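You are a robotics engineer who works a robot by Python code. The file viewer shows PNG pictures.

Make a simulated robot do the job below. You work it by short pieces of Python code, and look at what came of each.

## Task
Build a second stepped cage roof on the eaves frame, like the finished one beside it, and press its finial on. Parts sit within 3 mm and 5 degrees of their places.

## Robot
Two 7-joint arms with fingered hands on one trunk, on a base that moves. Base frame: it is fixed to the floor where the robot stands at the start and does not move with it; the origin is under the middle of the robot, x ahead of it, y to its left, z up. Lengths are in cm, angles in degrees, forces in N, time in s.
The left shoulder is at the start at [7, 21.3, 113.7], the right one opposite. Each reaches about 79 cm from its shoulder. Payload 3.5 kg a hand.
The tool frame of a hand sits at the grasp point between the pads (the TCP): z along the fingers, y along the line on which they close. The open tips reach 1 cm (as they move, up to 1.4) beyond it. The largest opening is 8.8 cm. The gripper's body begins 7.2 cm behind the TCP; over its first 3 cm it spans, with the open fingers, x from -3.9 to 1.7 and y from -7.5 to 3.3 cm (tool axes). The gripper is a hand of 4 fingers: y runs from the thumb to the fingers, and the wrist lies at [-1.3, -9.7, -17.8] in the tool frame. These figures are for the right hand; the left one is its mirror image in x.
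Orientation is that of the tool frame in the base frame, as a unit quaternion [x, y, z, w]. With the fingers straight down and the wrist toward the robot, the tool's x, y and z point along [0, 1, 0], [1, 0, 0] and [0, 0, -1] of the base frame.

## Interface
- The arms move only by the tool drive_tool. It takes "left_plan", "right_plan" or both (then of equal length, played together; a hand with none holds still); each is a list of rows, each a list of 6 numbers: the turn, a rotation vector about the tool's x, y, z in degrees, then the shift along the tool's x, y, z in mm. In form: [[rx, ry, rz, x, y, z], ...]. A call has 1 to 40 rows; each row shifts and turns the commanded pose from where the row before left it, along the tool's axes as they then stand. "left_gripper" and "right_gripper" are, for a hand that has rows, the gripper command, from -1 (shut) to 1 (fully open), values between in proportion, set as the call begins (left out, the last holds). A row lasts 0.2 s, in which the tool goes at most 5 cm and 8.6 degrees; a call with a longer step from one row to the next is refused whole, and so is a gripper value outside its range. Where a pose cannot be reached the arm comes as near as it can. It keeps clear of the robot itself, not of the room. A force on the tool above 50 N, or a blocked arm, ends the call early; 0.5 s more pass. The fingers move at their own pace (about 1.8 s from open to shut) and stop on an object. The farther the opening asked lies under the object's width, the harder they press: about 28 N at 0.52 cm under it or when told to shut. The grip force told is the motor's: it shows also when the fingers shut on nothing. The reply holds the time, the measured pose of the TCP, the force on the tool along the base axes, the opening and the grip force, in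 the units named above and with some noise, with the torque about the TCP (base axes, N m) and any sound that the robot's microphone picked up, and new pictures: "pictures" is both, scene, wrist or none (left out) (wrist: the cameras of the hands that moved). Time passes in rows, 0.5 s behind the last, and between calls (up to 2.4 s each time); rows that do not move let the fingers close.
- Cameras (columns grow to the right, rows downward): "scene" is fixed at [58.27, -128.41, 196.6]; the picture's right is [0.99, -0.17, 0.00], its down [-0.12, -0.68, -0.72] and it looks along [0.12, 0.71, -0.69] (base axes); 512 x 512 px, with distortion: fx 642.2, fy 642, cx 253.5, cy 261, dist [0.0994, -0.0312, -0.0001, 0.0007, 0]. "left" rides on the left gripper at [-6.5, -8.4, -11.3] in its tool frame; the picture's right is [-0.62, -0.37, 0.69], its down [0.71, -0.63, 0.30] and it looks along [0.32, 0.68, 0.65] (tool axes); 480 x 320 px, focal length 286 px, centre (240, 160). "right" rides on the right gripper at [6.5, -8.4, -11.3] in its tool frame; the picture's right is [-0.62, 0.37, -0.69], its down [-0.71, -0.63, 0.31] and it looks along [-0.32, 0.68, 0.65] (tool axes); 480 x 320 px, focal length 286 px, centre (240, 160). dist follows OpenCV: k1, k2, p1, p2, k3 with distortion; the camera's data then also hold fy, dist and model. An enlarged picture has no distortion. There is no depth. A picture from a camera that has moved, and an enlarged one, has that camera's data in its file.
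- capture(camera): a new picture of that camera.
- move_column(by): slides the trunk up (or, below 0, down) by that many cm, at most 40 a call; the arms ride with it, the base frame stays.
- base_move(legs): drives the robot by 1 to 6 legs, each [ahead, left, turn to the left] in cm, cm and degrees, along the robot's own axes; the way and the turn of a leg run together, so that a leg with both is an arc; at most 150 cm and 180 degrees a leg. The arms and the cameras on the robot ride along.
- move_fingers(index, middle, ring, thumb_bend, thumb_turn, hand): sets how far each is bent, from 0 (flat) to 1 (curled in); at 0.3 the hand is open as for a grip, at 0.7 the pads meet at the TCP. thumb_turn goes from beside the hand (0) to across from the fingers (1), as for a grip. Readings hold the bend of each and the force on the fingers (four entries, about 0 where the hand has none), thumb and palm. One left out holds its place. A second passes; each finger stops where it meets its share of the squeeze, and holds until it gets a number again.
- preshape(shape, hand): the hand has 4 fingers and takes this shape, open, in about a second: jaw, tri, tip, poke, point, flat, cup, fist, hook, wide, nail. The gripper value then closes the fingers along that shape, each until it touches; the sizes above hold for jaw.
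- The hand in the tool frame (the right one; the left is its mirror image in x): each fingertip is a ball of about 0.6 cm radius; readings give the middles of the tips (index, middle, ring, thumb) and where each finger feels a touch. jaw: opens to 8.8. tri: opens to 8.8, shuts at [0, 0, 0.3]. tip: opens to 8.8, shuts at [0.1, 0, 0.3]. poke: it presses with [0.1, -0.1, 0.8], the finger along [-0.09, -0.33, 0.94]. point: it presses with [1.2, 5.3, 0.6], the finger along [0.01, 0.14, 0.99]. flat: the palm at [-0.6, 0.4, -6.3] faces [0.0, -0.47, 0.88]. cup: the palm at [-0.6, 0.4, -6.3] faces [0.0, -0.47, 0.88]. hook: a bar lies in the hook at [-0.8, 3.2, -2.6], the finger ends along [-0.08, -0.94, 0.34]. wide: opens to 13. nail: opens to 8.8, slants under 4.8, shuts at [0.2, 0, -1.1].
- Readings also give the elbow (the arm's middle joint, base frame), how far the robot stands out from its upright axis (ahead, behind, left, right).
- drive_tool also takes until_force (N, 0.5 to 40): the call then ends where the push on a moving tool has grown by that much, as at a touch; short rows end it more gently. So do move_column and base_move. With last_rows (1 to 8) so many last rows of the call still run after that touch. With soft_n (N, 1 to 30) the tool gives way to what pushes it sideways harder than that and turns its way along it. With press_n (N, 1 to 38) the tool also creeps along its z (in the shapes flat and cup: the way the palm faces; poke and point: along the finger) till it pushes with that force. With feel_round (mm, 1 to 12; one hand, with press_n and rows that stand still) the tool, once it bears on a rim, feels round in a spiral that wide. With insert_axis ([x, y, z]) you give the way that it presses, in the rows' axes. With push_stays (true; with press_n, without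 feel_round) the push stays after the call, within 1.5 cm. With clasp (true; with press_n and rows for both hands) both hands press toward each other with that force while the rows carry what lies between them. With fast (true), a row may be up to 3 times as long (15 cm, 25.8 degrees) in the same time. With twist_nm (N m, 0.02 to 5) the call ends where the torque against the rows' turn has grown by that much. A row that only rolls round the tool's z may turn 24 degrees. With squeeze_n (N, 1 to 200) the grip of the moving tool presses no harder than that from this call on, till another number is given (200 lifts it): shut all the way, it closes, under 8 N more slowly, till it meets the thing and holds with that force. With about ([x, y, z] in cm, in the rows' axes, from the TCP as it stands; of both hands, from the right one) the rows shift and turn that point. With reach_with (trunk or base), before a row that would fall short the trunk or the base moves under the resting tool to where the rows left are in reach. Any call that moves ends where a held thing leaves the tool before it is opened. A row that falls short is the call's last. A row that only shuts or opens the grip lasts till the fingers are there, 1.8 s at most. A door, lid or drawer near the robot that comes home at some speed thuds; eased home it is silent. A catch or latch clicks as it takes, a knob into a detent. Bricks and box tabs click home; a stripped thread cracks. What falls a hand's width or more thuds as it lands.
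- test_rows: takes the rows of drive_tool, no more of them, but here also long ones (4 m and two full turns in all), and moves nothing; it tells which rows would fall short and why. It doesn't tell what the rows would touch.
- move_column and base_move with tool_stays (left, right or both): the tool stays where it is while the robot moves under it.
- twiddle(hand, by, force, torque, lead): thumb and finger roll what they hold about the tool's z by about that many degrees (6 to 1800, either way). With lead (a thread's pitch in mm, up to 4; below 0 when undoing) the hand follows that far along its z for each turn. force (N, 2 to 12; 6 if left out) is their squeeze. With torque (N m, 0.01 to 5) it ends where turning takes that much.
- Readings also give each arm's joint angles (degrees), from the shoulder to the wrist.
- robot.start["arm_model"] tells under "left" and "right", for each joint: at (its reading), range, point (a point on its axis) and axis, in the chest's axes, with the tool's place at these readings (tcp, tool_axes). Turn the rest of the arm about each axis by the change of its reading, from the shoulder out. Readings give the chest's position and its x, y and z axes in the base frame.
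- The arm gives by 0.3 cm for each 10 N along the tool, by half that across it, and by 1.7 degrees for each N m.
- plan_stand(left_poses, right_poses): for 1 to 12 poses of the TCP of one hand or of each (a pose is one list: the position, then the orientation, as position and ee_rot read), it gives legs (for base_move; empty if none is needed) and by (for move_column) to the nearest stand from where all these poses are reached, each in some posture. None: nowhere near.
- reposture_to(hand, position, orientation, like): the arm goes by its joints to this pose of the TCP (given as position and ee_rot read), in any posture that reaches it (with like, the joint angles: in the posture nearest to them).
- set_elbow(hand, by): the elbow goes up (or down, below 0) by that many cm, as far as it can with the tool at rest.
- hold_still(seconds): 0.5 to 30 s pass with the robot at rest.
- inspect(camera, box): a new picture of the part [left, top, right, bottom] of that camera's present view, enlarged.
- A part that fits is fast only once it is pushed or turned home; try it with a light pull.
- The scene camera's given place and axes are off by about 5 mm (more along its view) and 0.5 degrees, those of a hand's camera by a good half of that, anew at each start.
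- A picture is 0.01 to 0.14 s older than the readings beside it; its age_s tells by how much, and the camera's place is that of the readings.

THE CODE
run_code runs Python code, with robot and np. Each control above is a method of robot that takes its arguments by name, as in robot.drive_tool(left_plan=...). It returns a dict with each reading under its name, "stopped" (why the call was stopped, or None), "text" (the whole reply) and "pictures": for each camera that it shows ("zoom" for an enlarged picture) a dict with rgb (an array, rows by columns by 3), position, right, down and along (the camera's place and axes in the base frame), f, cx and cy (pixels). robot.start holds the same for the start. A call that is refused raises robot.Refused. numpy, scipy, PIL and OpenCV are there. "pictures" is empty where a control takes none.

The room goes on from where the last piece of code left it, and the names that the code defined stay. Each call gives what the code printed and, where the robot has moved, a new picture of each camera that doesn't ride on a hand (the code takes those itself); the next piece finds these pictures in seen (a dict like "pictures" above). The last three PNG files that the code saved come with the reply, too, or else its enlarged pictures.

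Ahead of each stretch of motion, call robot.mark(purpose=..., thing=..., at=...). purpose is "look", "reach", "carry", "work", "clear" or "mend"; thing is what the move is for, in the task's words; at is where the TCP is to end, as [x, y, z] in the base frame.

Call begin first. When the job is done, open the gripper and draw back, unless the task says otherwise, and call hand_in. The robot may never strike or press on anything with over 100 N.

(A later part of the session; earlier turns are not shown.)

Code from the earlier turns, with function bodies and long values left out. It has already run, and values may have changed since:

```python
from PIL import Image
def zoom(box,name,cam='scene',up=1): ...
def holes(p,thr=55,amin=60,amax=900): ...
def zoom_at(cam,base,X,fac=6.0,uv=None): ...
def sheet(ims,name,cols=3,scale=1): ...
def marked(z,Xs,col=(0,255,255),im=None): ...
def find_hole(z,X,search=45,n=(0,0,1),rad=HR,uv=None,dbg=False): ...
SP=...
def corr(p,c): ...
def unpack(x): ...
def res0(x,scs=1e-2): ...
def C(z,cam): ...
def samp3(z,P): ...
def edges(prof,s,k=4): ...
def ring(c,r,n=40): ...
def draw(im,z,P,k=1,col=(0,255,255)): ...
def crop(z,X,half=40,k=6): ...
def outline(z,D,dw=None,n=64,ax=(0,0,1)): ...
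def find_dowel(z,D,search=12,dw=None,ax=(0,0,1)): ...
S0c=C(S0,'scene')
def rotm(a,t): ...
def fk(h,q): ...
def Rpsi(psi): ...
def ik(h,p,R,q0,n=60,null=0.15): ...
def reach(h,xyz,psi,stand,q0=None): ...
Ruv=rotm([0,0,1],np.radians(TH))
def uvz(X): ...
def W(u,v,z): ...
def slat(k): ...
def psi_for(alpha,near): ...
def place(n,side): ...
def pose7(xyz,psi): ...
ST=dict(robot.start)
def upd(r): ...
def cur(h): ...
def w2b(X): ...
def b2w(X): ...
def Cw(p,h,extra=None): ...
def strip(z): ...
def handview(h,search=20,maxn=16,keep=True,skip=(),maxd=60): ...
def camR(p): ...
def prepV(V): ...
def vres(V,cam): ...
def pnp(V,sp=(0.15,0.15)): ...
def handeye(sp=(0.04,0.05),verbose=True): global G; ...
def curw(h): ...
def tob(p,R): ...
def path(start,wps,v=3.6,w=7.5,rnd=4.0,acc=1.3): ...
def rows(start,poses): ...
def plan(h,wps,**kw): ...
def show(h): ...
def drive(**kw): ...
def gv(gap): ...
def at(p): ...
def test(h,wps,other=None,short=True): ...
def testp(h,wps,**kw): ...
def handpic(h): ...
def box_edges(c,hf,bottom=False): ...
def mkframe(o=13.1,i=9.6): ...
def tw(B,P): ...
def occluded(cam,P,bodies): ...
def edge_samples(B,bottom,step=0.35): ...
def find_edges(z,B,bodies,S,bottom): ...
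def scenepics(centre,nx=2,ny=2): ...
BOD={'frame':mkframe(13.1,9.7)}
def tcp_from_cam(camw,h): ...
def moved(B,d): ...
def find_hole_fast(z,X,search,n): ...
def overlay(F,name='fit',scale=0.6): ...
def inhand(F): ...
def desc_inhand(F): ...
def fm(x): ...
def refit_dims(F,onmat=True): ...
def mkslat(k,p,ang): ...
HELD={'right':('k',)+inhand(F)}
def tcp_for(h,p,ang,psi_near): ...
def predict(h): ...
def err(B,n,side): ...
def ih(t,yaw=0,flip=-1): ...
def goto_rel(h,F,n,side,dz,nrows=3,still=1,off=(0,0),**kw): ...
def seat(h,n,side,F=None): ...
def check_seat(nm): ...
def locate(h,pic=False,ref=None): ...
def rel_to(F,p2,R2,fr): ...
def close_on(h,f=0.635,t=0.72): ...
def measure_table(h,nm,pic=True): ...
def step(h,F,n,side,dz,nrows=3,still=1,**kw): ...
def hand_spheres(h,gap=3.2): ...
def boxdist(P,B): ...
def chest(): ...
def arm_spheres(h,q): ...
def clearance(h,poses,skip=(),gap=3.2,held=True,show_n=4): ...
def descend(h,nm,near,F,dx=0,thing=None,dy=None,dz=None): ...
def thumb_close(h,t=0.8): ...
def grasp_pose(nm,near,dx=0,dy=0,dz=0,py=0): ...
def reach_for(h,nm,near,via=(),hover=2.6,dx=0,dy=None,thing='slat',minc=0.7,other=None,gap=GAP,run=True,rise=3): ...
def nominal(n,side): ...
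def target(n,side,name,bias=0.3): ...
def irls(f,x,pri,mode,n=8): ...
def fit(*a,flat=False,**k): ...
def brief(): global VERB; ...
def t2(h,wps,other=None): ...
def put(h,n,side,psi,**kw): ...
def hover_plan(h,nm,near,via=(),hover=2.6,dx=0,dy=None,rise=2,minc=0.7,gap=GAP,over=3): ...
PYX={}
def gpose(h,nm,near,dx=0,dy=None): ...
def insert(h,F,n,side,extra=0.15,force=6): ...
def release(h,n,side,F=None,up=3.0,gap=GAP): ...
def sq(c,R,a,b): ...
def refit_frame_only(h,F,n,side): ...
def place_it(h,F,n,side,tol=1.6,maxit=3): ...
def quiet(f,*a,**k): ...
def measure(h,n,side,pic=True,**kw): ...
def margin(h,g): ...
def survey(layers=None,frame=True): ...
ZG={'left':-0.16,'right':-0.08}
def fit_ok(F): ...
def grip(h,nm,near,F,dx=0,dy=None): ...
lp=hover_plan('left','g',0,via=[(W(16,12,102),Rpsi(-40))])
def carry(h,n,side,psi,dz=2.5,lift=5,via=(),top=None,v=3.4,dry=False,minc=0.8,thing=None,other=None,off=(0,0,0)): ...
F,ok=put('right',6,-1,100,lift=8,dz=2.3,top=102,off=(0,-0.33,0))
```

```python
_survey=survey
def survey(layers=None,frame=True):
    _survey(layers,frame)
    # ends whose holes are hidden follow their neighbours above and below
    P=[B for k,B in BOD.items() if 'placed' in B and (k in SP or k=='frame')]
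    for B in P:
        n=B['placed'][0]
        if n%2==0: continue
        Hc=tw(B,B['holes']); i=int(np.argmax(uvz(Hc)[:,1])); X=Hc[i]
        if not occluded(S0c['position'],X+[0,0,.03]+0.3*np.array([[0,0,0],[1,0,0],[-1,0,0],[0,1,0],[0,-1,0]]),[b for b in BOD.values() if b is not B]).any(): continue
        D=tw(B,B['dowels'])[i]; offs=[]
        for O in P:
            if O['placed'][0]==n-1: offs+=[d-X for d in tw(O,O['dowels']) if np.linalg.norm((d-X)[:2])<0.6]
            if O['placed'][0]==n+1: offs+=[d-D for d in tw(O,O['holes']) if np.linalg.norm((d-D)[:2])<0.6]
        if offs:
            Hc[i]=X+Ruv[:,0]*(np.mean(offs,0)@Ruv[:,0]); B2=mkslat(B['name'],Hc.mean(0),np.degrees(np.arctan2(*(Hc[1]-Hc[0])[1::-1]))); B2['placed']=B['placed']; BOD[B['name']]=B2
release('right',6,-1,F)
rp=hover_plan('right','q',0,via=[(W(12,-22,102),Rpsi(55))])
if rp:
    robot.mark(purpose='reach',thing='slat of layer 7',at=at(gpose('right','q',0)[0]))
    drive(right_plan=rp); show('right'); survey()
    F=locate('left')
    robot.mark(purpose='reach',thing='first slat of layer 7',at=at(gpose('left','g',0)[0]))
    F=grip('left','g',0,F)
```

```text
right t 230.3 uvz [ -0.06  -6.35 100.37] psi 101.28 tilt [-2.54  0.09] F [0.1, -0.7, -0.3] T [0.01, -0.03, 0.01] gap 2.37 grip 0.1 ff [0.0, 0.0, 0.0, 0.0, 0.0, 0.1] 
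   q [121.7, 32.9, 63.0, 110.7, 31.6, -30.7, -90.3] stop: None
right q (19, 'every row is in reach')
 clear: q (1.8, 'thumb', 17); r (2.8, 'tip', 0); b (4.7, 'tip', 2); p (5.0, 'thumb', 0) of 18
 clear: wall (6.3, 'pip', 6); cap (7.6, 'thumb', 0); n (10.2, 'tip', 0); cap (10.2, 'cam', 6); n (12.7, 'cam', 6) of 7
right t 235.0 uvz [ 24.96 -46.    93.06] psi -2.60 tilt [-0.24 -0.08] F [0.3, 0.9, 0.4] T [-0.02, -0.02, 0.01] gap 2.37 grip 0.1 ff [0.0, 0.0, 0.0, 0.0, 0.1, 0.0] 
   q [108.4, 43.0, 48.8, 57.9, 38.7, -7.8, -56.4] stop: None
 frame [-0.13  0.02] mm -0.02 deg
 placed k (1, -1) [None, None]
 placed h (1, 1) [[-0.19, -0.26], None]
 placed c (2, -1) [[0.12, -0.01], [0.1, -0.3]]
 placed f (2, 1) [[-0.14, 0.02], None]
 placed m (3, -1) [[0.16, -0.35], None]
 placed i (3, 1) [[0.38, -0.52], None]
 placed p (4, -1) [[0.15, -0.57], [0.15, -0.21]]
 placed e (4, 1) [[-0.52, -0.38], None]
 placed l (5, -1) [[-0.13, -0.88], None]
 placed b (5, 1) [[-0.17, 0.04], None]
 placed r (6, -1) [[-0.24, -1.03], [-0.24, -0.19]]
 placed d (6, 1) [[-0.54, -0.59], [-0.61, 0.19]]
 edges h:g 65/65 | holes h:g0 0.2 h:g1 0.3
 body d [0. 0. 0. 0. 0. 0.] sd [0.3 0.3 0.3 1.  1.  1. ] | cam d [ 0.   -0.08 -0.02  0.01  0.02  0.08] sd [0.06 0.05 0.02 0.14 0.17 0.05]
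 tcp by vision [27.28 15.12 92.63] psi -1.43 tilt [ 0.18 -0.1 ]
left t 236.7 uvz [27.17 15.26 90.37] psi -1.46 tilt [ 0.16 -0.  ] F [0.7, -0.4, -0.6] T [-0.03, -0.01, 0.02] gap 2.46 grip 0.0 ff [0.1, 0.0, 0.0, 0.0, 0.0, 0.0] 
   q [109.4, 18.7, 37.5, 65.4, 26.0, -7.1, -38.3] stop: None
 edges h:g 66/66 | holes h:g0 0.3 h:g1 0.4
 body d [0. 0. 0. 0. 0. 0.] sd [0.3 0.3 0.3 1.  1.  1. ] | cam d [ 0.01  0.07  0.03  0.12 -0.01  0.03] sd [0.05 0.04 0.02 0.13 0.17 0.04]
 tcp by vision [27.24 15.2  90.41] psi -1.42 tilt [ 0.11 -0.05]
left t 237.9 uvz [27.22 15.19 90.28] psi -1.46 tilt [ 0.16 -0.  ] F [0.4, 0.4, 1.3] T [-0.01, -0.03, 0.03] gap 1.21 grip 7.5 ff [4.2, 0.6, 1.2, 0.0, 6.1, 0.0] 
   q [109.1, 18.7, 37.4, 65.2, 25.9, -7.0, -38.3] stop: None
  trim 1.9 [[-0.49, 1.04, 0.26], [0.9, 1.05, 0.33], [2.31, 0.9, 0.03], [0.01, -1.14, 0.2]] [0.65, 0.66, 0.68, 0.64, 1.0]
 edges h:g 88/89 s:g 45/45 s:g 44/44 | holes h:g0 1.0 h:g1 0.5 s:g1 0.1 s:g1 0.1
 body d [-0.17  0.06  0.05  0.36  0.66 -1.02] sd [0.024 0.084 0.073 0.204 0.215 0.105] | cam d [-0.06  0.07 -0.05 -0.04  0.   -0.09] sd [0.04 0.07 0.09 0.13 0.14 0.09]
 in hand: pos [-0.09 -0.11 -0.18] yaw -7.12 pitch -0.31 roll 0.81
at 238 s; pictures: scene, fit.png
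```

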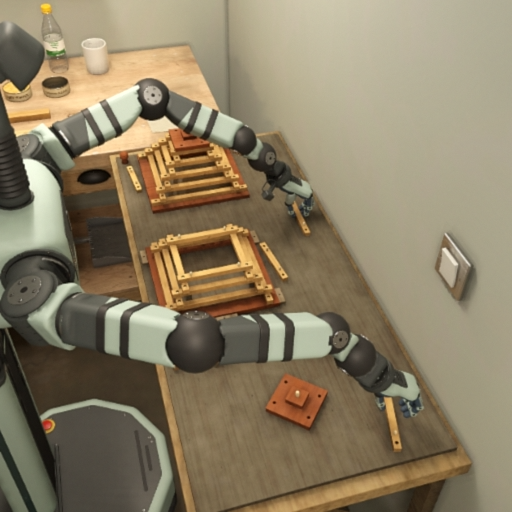

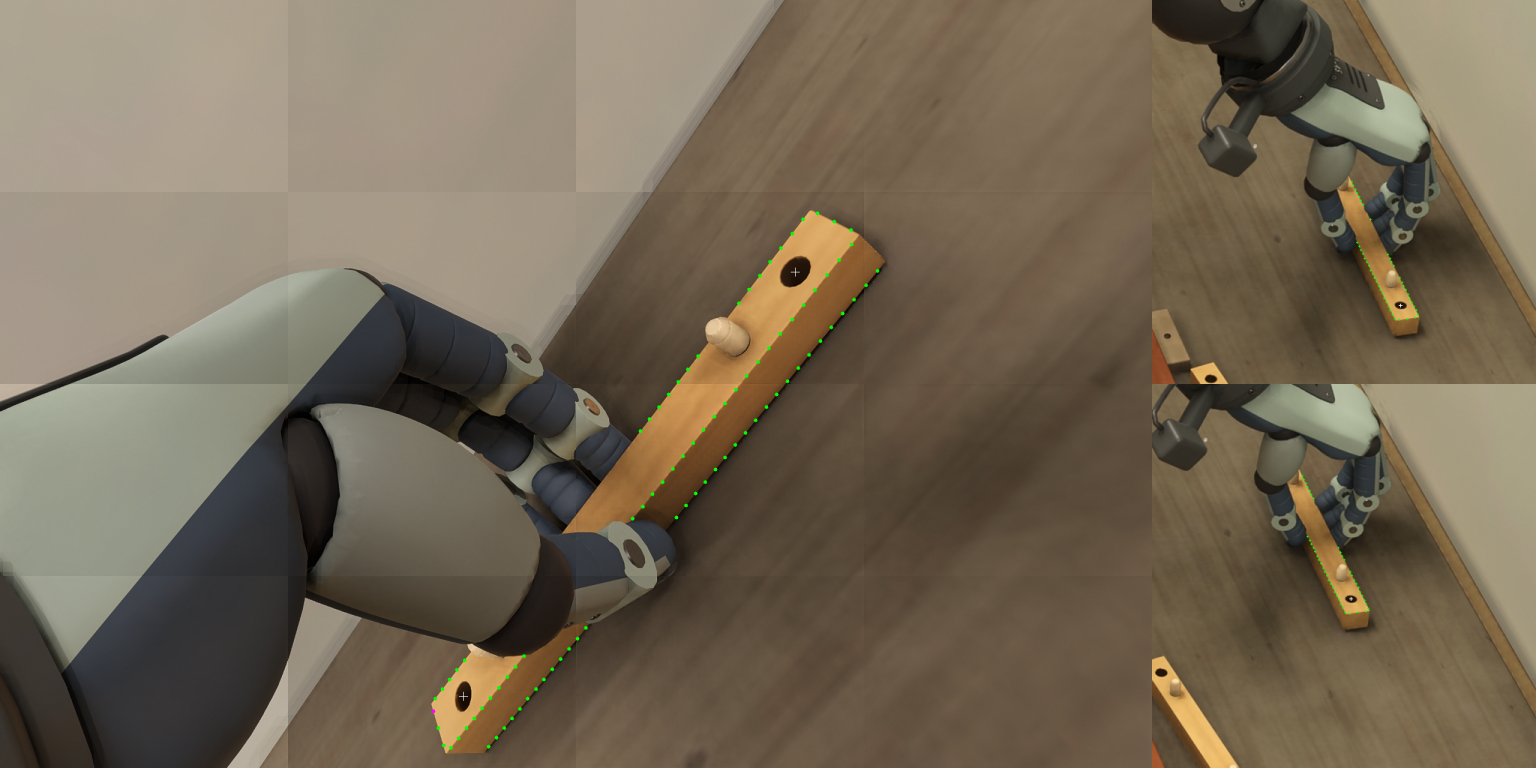

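```python
F,ok=put('left',7,1,0,lift=11,dz=2.3,top=103)
```

```text
(15, 'every row is in reach')
 clear: r (1.2, 'load', 12); d (1.2, 'load', 12); b (2.7, 'load', 12); p (3.9, 'load', 12) of 13
left t 242.0 uvz [  5.66  -0.02 100.77] psi -0.25 tilt [ 0.4  -0.24] F [-0.3, 0.6, -0.1] T [0.02, 0.02, 0.01] gap 1.21 grip 7.7 ff [4.4, 0.8, 1.2, 0.0, 6.4, 0.0] 
   q [138.0, 12.5, 55.2, 120.7, 52.2, 7.6, 7.0] stop: None
   [[-0.49, 1.04, 0.26], [0.9, 1.05, 0.21], [2.31, 0.76, -0.03], [0.01, -1.25, 0.16]] [0.65, 0.67, 0.68, 0.64, 1.0]
 edges h:frame 21/21 h:h 9/9 h:c 22/22 h:i 9/9 h:p 16/16 h:b 40/41 h:d 11/11 h:r 38/39 h:j 29/30 h:g 85/85 s:g 59/60 s:g 58/59 | holes h:j1 0.1 h:g0 0.6 h:g1 0.7 s:g1 0.1 s:g1 0.0
 body d [-0.15  0.02  0.02 -0.21 -0.54 -0.26] sd [0.003 0.004 0.006 0.048 0.195 0.031] | cam d [-0.03  0.04  0.   -0.01  0.03  0.05] sd [0.01 0.01 0.01 0.02 0.02 0.02]
 in hand: pos [-0.1  -0.18 -0.24] yaw -6.88 pitch -0.09 roll 0.37
 hole errors mm (u,v,z): -end [ 0.22 -0.52 22.22] +end [ 0.17 -0.52 21.67] roll 0.10
 move [ 0.13  0.23  0.02  0.49 -0.31  9.44]
left t 243.1 uvz [ 5.75  0.04 99.86] psi -0.25 tilt [0.41 0.24] F [1.1, 0.4, 0.2] T [-0.02, 0.0, 0.01] gap 1.0 grip 8.3 ff [4.0, 0.7, 1.6, 0.0, 6.1, 0.1] 
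   q [137.0, 11.6, 54.5, 120.6, 52.1, 9.0, 7.3] stop: None
   [[-0.49, 1.04, 0.26], [0.91, 1.08, 0.25], [2.31, 0.76, -0.03], [-0.06, -1.18, 0.33]] [0.66, 0.66, 0.69, 0.66, 1.0]
 edges h:frame 31/31 h:h 9/9 h:c 22/22 h:i 9/9 h:p 20/20 h:b 12/12 h:d 11/11 h:r 38/39 h:j 45/45 h:g 90/91 s:g 58/59 s:g 58/59 | holes h:j1 0.1 h:g0 0.5 h:g1 0.7 s:g1 0.1 s:g1 0.0
 body d [-0.16  0.06 -0.07  0.56 -2.5  -1.15] sd [0.003 0.004 0.006 0.043 0.175 0.03 ] | cam d [ 0.02  0.13  0.04 -0.06  0.01  0.12] sd [0.01 0.01 0.01 0.02 0.02 0.02]
 in hand: pos [-0.07 -0.22 -0.2 ] yaw -5.74 pitch -0.39 roll -2.00
 hole errors mm (u,v,z): -end [-0.28  0.64 11.94] +end [ 2.13  0.61 13.2 ] roll 2.61
 worst 2.22 mm, grip drift 2.69 deg
 move [ 2.54 -0.85 -1.11 -0.54 -0.42  0.17]
left t 243.8 uvz [ 5.53 -0.17 99.88] psi 0.80 tilt [-2.18 -0.42] F [0.4, -0.8, 0.1] T [-0.02, 0.0, 0.0] gap 1.0 grip 7.9 ff [4.0, 0.7, 1.4, 0.1, 6.1, 0.1] 
   q [136.7, 12.0, 54.7, 118.7, 51.9, 5.3, 6.7] stop: None
   [[-0.49, 1.04, 0.26], [0.91, 1.08, 0.25], [2.31, 0.76, -0.03], [-0.06, -1.18, 0.33]] [0.66, 0.66, 0.69, 0.66, 1.0]
 edges h:frame 30/30 h:h 9/9 h:c 23/23 h:i 9/9 h:p 24/24 h:b 10/10 h:d 11/11 h:r 36/42 h:j 49/49 h:g 89/90 s:g 46/51 s:g 46/50 | holes h:j1 0.2 h:g0 0.7 h:g1 0.5 s:g1 0.1 s:g1 0.0 h:c1 0.2
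 body d [ 0.04  0.22 -0.01 -0.07 -0.06 -0.03] sd [0.004 0.004 0.006 0.047 0.177 0.036] | cam d [ 0.07  0.05 -0.07 -0.13 -0.01 -0.05] sd [0.01 0.01 0.01 0.02 0.02 0.02]
 in hand: pos [-0.07 -0.22 -0.2 ] yaw -5.76 pitch -0.44 roll -2.01
 hole errors mm (u,v,z): -end [-0.1   0.03 12.89] +end [ 0.14  0.03 13.2 ] roll -0.12
 worst 0.15 mm, grip drift 0.05 deg
left t 246.1 uvz [ 5.68 -0.1  98.61] psi 0.79 tilt [-2.1  -0.67] F [-1.3, 0.4, 1.8] T [0.0, -0.04, 0.0] gap 1.29 grip 7.8 ff [4.0, 0.7, 1.5, 0.0, 6.8, 0.1] 
   q [134.9, 11.2, 53.7, 118.7, 51.2, 7.5, 7.1] stop: None
 edges h:frame 38/39 h:h 9/9 h:c 24/24 h:i 9/9 h:p 23/23 h:b 11/11 h:d 7/7 h:r 37/43 h:j 48/48 h:g 80/90 s:g 50/51 s:g 49/50 | holes h:j1 0.1 h:g0 0.3 h:g1 0.8 s:g1 0.1 s:g1 0.1
 body d [-0.03  0.06 -0.04 -0.06  0.13  0.24] sd [0.004 0.004 0.006 0.048 0.196 0.034] | cam d [ 0.03  0.17  0.   -0.02  0.16  0.06] sd [0.01 0.01 0.01 0.02 0.02 0.02]
 in hand: pos [-0.06 -0.24 -0.28] yaw -6.05 pitch -0.24 roll -1.83
 hole errors mm (u,v,z): -end [ 0.4  -0.32  0.11] +end [ 0.24 -0.32  0.04] roll -0.24
 SEATED
at 246 s; pictures: scene, fit.png
```

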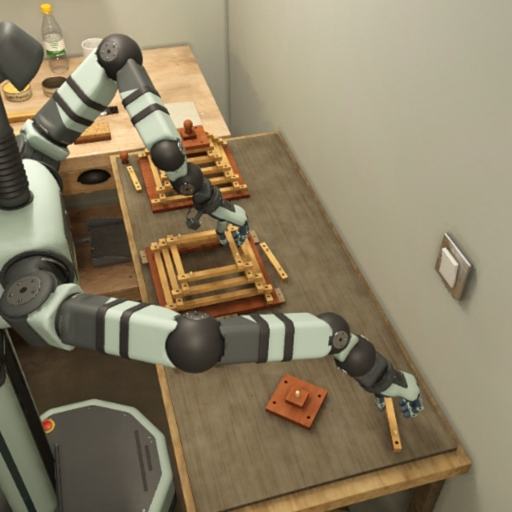

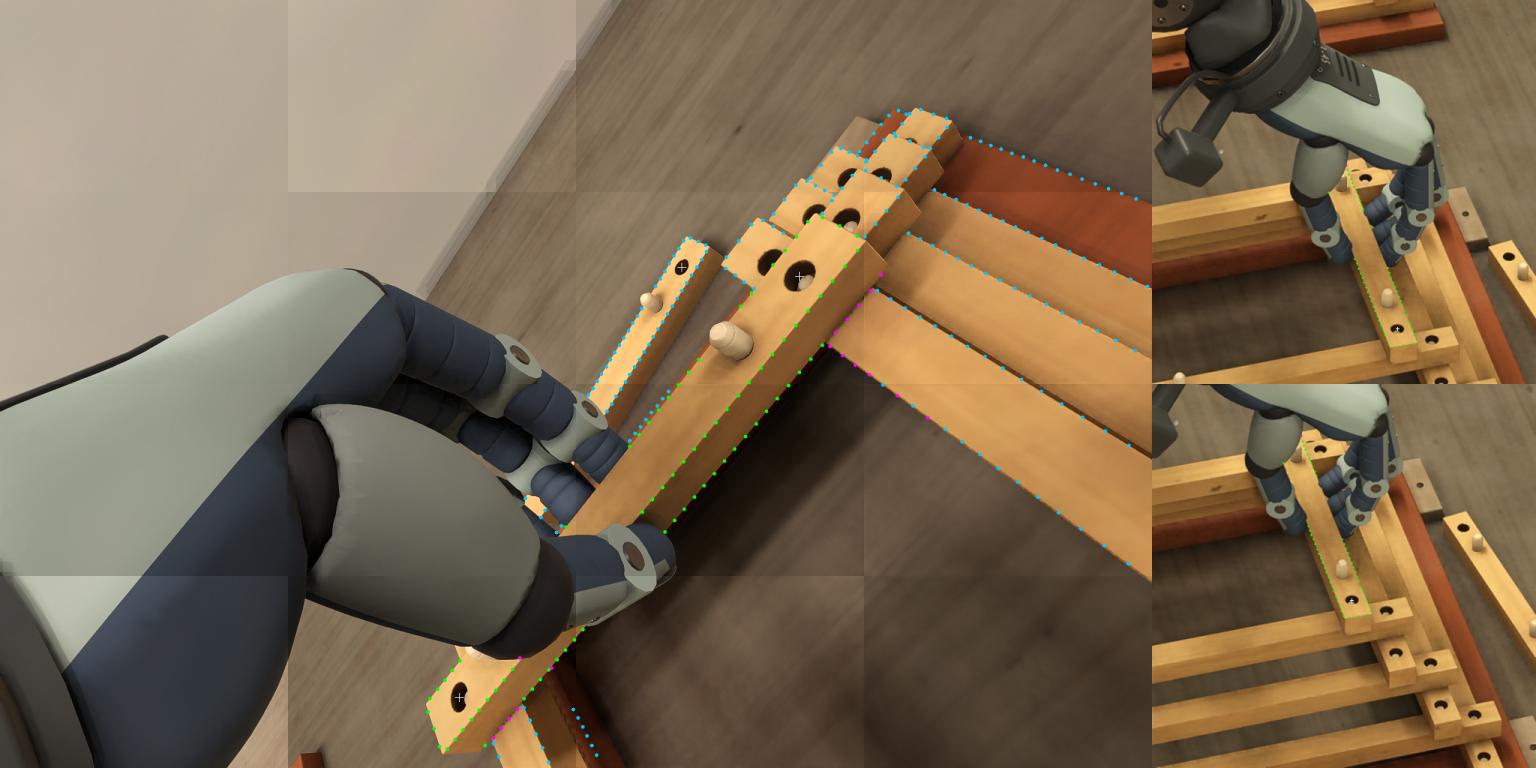

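```python
release('left',7,1,F)
for py,dx,dy in((-8,0,0.2),(-8,-1,0.2),(-2,-1,0.2),(-2,0,0.2),(-8,-1.8,0.2),(-12,-1,0.2)):
    PYX['j']=py; g=gpose('left','j',0,dx=dx,dy=dy); print(py,dx,end=''); _=clearance('left',[(g[0]+[0,0,8],g[1]),g],skip=('j',),gap=ST['left_finger_gap'],show_n=5)
```

```text
left t 248.7 uvz [  5.61  -0.04 101.38] psi 0.79 tilt [-2.1  -0.67] F [-0.1, 0.3, -0.4] T [-0.02, 0.0, -0.01] gap 2.6 grip 0.0 ff [0.1, 0.0, 0.0, 0.0, 0.1, 0.1] 
   q [138.8, 12.5, 55.3, 118.3, 52.0, 2.7, 6.1] stop: None
-8 0 clear: frame (0.0, 'tip2', 1); h (0.7, 't3', 1); g (1.0, 'cam', 1); i (1.4, 't4', 1); r (1.8, 'cam', 1) of 2
-8 -1 clear: frame (0.1, 'tip2', 1); h (0.8, 't3', 1); i (1.5, 't4', 1); g (1.6, 'cam', 1); r (1.9, 'cam', 1) of 2
-2 -1 clear: frame (0.1, 'tip2', 1); h (0.8, 't3', 1); i (1.5, 't4', 1); g (1.8, 'flange', 1); g (1.9, 'cam', 1) of 2
-2 0 clear: frame (0.0, 'tip2', 1); h (0.7, 't3', 1); i (1.4, 't4', 1); g (1.7, 'flange', 1); g (1.8, 'cam', 1) of 2
-8 -1.8 clear: frame (0.1, 'tip2', 1); h (0.9, 't3', 1); i (1.6, 't4', 1); g (1.7, 'cam', 1); g (2.0, 'flange', 1) of 2
-12 -1 clear: frame (0.1, 'tip2', 1); h (0.8, 't3', 1); g (1.1, 'cam', 1); i (1.5, 't4', 1); r (1.8, 'cam', 1) of 2
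at 249 s; pictures: scene
```

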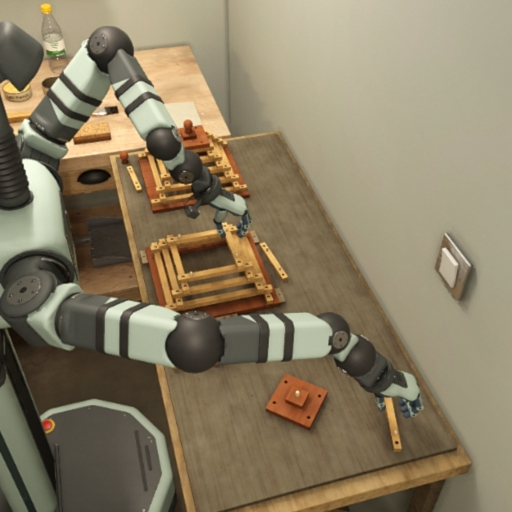

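```python
PYX['j']=-6; g=gpose('left','j',0,dx=-1,dy=0.15)
lp=hover_plan('left','j',0,dx=-1,dy=0.15,rise=0,via=[(W(13,-0.3,102),Rpsi(6))],over=4,gap=2.25)
if lp:
    robot.mark(purpose='reach',thing='slat of layer 8',at=at(g[0]))
    drive(left_plan=lp,left_gripper=gv(2.25)); show('left'); print(ST['left_fingertips'])
    F=locate('left',pic=True); r_=clearance('left',[F['tcp'],g],skip=('j',),gap=ST['left_finger_gap']); print(uvz(g[0]))
    z=Cw(zoom_at('scene',S0c,g[0]+[-2,0,5]),'scene'); Image.fromarray(z['rgb']).resize((1024,1024),Image.LANCZOS).save('z1.png')
```

```text
left j (9, 'every row is in reach')
 clear: j (1.7, 'thumb', 7); g (1.8, 'thumb', 0); frame (1.9, 'thumb', 7); h (2.2, 'tip2', 7) of 8
 clear: frame (0.1, 'tip2', 6); h (0.9, 't3', 6); i (1.5, 't4', 6); g (1.6, 'cam', 6); g (1.8, 'flange', 6) of 7
left t 250.6 uvz [16.09 -0.56 92.94] psi 8.51 tilt [ 0.25 -0.06] F [0.0, -0.6, -0.2] T [0.02, 0.0, 0.01] gap 2.09 grip 0.1 ff [0.0, 0.0, 0.0, 0.0, 0.1, 0.0] 
   q [120.5, 2.6, 46.2, 92.3, 47.0, 8.4, 0.7] stop: None
[[-0.45, 1.72, 0.44], [0.92, 1.73, 0.36], [2.23, 1.8, -0.05], [0.03, -1.77, 0.28]]
 edges h:frame 45/45 h:h 30/30 h:c 1/2 h:i 16/17 h:p 3/3 h:r 3/3 h:j 56/57 | holes h:j0 0.4 h:j1 0.2
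 body d [0. 0. 0. 0. 0. 0.] sd [0.3 0.3 0.3 1.  1.  1. ] | cam d [-0.05 -0.05 -0.01 -0.1   0.03 -0.04] sd [0.01 0.01 0.01 0.02 0.03 0.02]
 tcp by vision [16.08 -0.38 92.87] psi 8.49 tilt [ 0.27 -0.14]
 clear: frame (0.1, 'tip2', 1); h (0.9, 't3', 1); i (1.5, 't4', 1); g (1.6, 'cam', 1) of 2
[16.05158438 -0.39512964 90.22212408]
at 251 s; pictures: scene, fit.png, z1.png
```

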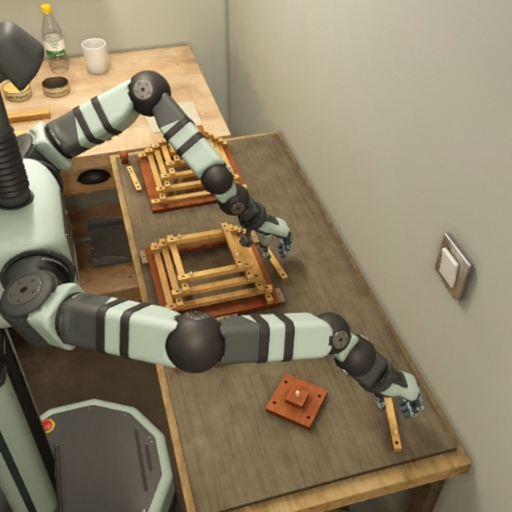

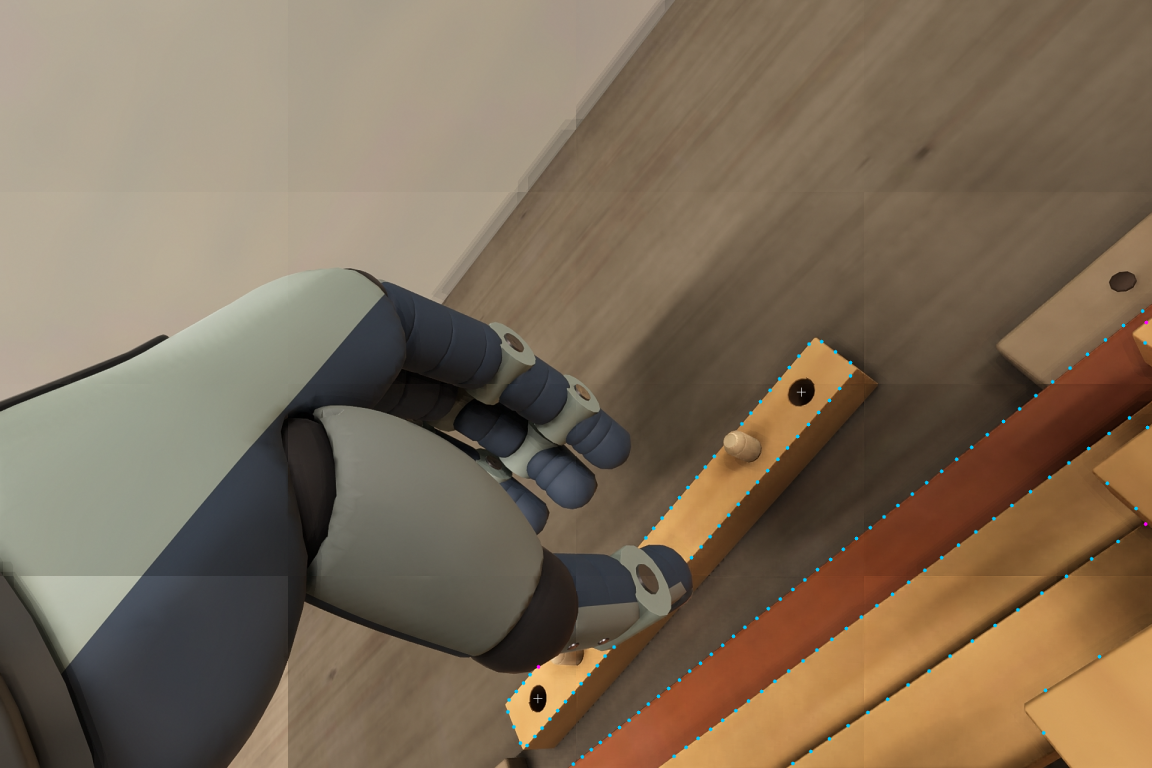

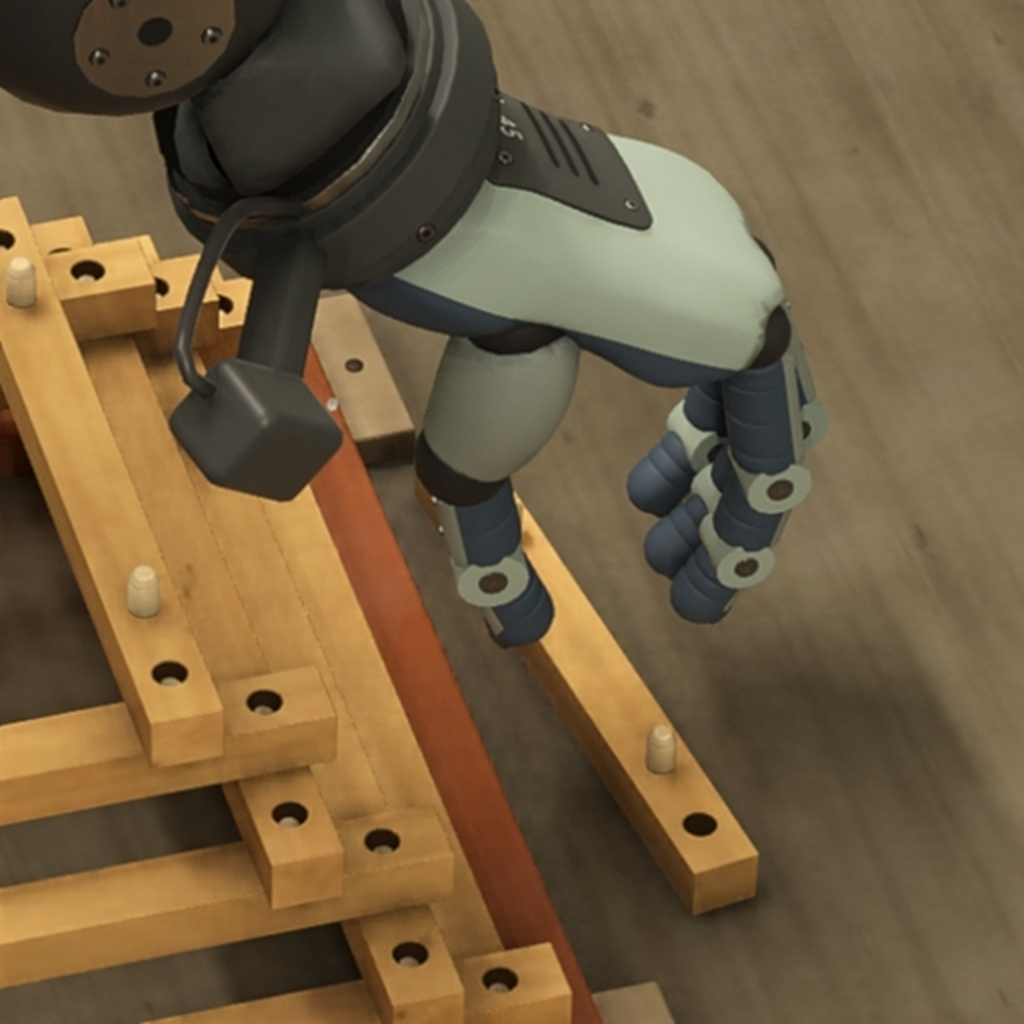

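```python
ZG['left']=-0.12
F=grip('left','j',0,F,dx=-1,dy=0.12)
ZG['left']=-0.16
```

```text
left t 251.9 uvz [15.99 -0.43 90.08] psi 8.51 tilt [-0.32 -0.02] F [0.3, 0.1, -0.9] T [0.02, 0.01, 0.0] gap 2.09 grip 0.0 ff [0.0, 0.0, 0.0, 0.0, 0.1, 0.1] 
   q [117.1, 1.5, 44.6, 90.9, 45.5, 10.3, 0.7] stop: None
 edges h:frame 43/43 h:h 27/27 h:c 1/4 h:i 14/16 h:p 5/5 h:r 3/4 h:j 54/54 | holes h:j0 0.1 h:j1 0.5
 body d [0. 0. 0. 0. 0. 0.] sd [0.3 0.3 0.3 1.  1.  1. ] | cam d [ 0.01  0.03  0.09 -0.06 -0.05 -0.05] sd [0.01 0.   0.01 0.02 0.03 0.02]
 tcp by vision [16.05 -0.39 90.14] psi 8.45 tilt [-0.38 -0.06]
left t 253.9 uvz [15.97 -0.43 90.08] psi 8.51 tilt [-0.32 -0.02] F [0.2, -0.4, 0.2] T [-0.03, -0.02, -0.01] gap 0.97 grip 8.4 ff [4.9, 1.2, 1.1, 0.0, 7.2, 0.0] 
   q [117.1, 1.5, 44.6, 90.9, 45.5, 10.3, 0.7] stop: None
  trim 0.0 [[-0.45, 1.17, 0.43], [0.94, 1.02, 0.32], [2.32, 0.77, -0.08], [-0.09, -1.17, 0.2]] [0.65, 0.66, 0.68, 0.65, 1.0]
 edges h:frame 42/42 h:h 27/27 h:c 0/2 h:i 14/16 h:p 5/5 h:r 4/4 h:j 78/78 s:j 36/38 s:j 37/38 | holes h:j0 0.6 h:j1 0.7 s:j1 0.1 s:j1 0.1
 body d [-0.1  -0.07  0.07  0.21  0.05  0.87] sd [0.004 0.008 0.008 0.096 0.19  0.051] | cam d [-0.01  0.03  0.03 -0.08 -0.1  -0.07] sd [0.01 0.01 0.01 0.03 0.03 0.03]
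 in hand: pos [ 0.95 -0.33 -0.27] yaw -6.74 pitch -0.19 roll -0.40
at 254 s; pictures: scene, fit.png
```

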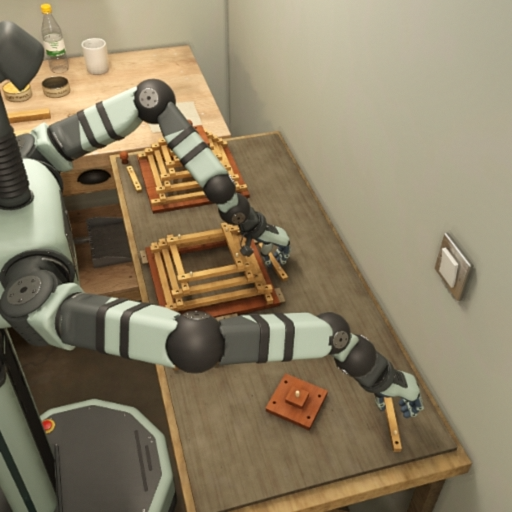

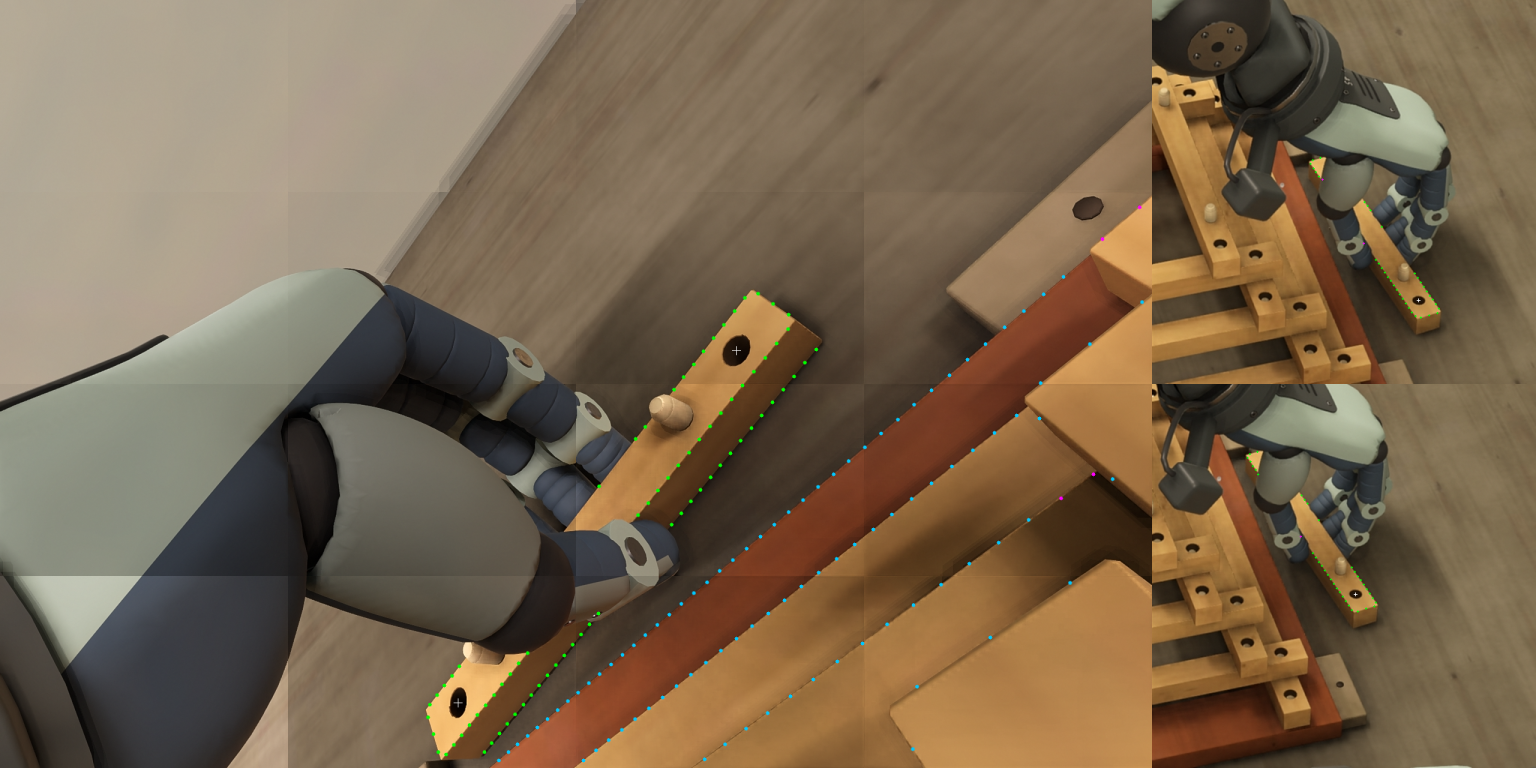

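```python
import inspect as _ins
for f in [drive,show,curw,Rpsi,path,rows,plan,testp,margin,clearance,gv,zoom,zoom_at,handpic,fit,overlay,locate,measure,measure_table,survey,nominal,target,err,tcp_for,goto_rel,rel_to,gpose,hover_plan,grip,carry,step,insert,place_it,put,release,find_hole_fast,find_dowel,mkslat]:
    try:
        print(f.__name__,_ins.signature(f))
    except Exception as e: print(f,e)
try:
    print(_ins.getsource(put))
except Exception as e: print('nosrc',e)
show('left');show('right')
print(HELD)
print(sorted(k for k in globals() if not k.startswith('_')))
```

```text
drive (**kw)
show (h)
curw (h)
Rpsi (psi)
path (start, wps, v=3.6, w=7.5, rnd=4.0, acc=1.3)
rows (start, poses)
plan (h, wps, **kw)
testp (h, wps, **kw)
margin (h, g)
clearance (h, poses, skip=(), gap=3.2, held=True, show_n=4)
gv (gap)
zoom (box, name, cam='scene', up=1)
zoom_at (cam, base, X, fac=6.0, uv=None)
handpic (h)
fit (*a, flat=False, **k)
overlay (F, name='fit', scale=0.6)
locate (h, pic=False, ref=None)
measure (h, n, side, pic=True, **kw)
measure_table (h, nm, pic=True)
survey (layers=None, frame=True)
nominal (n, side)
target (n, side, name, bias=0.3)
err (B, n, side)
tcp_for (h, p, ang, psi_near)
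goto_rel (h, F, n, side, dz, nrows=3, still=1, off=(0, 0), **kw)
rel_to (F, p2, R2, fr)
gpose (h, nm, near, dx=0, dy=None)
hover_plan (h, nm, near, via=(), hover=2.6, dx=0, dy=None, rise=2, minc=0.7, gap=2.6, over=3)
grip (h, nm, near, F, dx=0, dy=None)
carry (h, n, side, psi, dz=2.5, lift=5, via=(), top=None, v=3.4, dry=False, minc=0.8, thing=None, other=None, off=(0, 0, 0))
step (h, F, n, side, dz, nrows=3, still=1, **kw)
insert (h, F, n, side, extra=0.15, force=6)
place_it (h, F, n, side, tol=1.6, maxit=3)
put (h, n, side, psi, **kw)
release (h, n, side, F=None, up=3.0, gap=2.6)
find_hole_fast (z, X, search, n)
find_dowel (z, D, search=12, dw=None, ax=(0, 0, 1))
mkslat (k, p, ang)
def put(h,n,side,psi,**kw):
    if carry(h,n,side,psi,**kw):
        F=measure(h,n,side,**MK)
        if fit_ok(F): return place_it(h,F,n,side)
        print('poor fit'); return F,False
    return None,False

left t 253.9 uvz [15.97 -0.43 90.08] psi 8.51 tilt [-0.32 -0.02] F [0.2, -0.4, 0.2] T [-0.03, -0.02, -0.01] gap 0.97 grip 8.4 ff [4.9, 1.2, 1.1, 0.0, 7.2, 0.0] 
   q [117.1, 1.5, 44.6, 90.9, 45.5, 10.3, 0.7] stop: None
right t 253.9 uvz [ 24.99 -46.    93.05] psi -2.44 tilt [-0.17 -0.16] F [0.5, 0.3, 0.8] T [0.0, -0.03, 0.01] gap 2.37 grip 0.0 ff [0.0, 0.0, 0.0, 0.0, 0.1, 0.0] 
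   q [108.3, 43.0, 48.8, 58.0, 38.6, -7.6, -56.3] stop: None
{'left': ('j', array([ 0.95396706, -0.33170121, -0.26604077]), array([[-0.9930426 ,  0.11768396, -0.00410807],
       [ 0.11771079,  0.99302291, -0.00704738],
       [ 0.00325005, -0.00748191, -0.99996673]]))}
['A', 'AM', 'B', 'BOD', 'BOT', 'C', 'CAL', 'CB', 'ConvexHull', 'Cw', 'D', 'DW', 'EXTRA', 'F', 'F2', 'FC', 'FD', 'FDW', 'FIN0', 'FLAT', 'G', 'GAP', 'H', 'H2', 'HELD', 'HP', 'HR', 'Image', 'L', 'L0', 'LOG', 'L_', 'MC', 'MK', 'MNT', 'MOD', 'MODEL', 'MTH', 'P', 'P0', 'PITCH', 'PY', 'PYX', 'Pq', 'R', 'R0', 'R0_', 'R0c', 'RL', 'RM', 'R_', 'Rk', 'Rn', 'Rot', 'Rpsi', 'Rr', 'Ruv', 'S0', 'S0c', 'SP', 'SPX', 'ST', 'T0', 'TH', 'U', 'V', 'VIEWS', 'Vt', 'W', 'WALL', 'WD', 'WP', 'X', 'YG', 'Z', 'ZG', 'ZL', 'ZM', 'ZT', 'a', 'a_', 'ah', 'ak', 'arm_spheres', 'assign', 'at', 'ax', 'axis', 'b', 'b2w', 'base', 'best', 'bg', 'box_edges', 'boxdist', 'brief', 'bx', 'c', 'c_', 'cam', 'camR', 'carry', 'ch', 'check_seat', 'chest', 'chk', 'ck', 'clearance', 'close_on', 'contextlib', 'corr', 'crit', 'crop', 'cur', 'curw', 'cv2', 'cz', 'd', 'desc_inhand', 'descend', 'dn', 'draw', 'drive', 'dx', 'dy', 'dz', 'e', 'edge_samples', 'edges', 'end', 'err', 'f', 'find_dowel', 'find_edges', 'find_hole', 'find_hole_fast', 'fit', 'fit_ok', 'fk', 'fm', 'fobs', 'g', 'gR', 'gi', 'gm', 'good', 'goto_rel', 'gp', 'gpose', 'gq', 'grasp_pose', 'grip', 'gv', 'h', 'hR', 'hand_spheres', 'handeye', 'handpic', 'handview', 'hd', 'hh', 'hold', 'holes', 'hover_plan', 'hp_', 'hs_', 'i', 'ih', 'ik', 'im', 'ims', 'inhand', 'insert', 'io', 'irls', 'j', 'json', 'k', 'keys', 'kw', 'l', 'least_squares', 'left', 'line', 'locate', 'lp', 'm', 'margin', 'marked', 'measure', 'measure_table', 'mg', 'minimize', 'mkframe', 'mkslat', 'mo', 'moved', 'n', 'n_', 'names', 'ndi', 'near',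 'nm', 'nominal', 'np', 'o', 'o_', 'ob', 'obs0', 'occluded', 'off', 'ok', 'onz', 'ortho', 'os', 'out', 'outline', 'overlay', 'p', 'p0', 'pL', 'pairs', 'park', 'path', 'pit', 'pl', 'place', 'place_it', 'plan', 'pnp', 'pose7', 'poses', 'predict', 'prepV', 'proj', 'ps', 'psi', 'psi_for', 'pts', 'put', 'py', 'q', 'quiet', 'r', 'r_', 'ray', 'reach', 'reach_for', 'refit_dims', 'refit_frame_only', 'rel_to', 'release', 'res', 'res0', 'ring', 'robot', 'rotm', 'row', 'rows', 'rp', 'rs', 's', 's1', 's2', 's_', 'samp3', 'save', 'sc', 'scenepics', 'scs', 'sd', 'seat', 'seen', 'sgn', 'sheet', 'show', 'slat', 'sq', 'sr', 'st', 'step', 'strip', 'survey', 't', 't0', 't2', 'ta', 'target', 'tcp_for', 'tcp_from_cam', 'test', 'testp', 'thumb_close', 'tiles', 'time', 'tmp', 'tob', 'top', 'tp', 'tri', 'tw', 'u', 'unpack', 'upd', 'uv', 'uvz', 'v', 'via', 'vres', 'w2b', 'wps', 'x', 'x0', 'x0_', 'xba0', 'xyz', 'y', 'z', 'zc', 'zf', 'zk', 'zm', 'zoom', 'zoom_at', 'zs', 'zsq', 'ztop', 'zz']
at 254 s; pictures: none, as the robot has not moved
```

```python
tp,ta=nominal(8,1); print(uvz(tp),ta)
hp_,hR=tcp_for('left',tp+[0,0,2.3],ta,-88); print(uvz(hp_),np.degrees(np.arctan2(hR[1,1],hR[0,1])))
p,R=curw('left')
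for wv,wz in((20,106),(18,107)):
    wps=[(p+[0,0,12.5],R),(W(10,8,106),Rpsi(-30)),(W(2,wv,wz),hR)]
    print(testp('left',wps)); ps=path((p,R),wps); res=clearance('left',ps[1:],gap=1.2,show_n=8)
    print(margin('left',ps[-1]))
print(uvz(BOD['q']['p']),uvz(BOD['o']['p']),uvz(BOD['a']['p']),uvz(BOD['n']['p']))
```

```text
[ 0.          4.5        99.97712408] 6.52
[ -0.98723939   4.28487021 102.01267351] -90.24017248267326
(20, 'every row is in reach')
 clear: frame (1.9, 'load', 0); frame (2.1, 'thumb', 0); cleats (2.1, 'load', 0); h (2.4, 'tip2', 0); h (2.6, 'load', 0); i (2.7, 't3', 0); f (3.1, 'load', 0); b (3.1, 't5', 0) of 19
(array([ 151.,   45.,   24.,  101.,   28.,  -61., -117.]), np.float64(0.0), np.float64(18.6))
(20, 'every row is in reach')
 clear: frame (1.9, 'load', 0); frame (2.1, 'thumb', 0); cleats (2.1, 'load', 0); h (2.4, 'tip2', 0); h (2.6, 'load', 0); i (2.7, 't3', 0); f (3.1, 'load', 0); b (3.1, 't5', 0) of 19
(array([ 151.,   44.,   28.,  102.,   28.,  -60., -113.]), np.float64(0.0), np.float64(19.4))
[ 24.76816937 -45.80377715  90.38212408] [ -6.74842725 -24.16441053  90.38212408] [-11.44209105  42.04757519  90.38212408] [ 14.08555228 -26.49640592  90.38212408]
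at 254 s; pictures: scene
```

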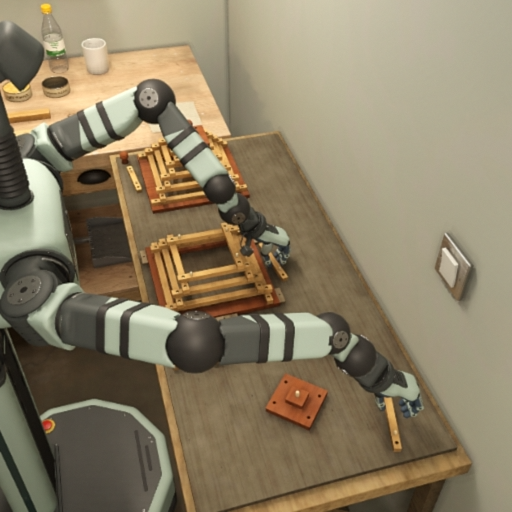

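```python
p,R=curw('left')
wps=[(p+[0,0,12.5],R),(W(10,8,106),Rpsi(-30)),(W(2,20,106),hR)]
robot.mark(purpose='carry',thing='slat of layer 8',at=at(W(2,20,106)))
drive(left_plan=plan('left',wps)); show('left'); predict('left')
F=locate('right')
gp,gR=gpose('right','q',0)
robot.mark(purpose='reach',thing='slat of layer 7',at=at(gp))
F=grip('right','q',0,F)
```

```text
left t 258.4 uvz [  2.11  20.32 106.12] psi -90.30 tilt [-0.11  0.57] F [0.0, 0.2, 0.1] T [0.01, -0.01, 0.0] gap 0.88 grip 7.7 ff [4.3, 1.1, 1.4, 0.0, 6.9, 0.0] 
   q [152.2, 45.3, 23.5, 101.6, 28.4, -61.1, -117.3] stop: None
 edges h:q 62/62 | holes h:q0 0.2
 body d [0. 0. 0. 0. 0. 0.] sd [0.3 0.3 0.3 1.  1.  1. ] | cam d [-0.    0.11 -0.04  0.12 -0.    0.08] sd [0.06 0.04 0.02 0.13 0.18 0.05]
 tcp by vision [ 24.97 -45.99  92.98] psi -2.50 tilt [-0.24 -0.24]
right t 259.9 uvz [ 24.98 -45.77  90.2 ] psi -2.44 tilt [-0.17 -0.16] F [0.1, 0.1, -0.1] T [0.0, -0.04, 0.01] gap 2.37 grip 0.1 ff [0.0, 0.0, 0.1, 0.1, 0.1, 0.1] 
   q [104.4, 42.3, 48.5, 56.6, 35.2, -7.0, -55.6] stop: None
 edges h:q 63/63 | holes h:q0 0.3 h:q1 0.2
 body d [0. 0. 0. 0. 0. 0.] sd [0.3 0.3 0.3 1.  1.  1. ] | cam d [ 0.05 -0.04  0.01  0.11  0.    0.09] sd [0.05 0.04 0.02 0.12 0.17 0.04]
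 tcp by vision [ 25.09 -45.93  90.23] psi -2.53 tilt [-0.37 -0.27]
right t 262.1 uvz [ 24.99 -45.77  90.22] psi -2.44 tilt [-0.17 -0.16] F [0.7, 0.5, -0.3] T [0.01, 0.02, -0.01] gap 1.18 grip 7.9 ff [4.9, 0.7, 1.5, 0.1, 6.9, 0.0] 
   q [104.4, 42.3, 48.5, 56.6, 35.2, -7.0, -55.6] stop: None
  trim 0.0 [[0.44, 1.16, 0.49], [-0.82, 1.04, 0.3], [-2.36, 0.89, -0.05], [-0.07, -1.28, 0.21]] [0.65, 0.66, 0.68, 0.64, 1.0]
 edges h:q 86/87 s:q 23/23 s:q 40/40 | holes h:q0 0.3 h:q1 1.1 s:q1 0.0
 body d [ 0.03  0.06 -0.07 -0.31  1.53  0.49] sd [0.034 0.054 0.095 0.199 0.214 0.086] | cam d [ 0.01  0.03  0.02 -0.12  0.02  0.15] sd [0.09 0.04 0.07 0.13 0.14 0.11]
 in hand: pos [ 0.12 -0.31 -0.12] yaw 6.17 pitch 0.30 roll 1.28
at 262 s; pictures: scene, fit.png
```

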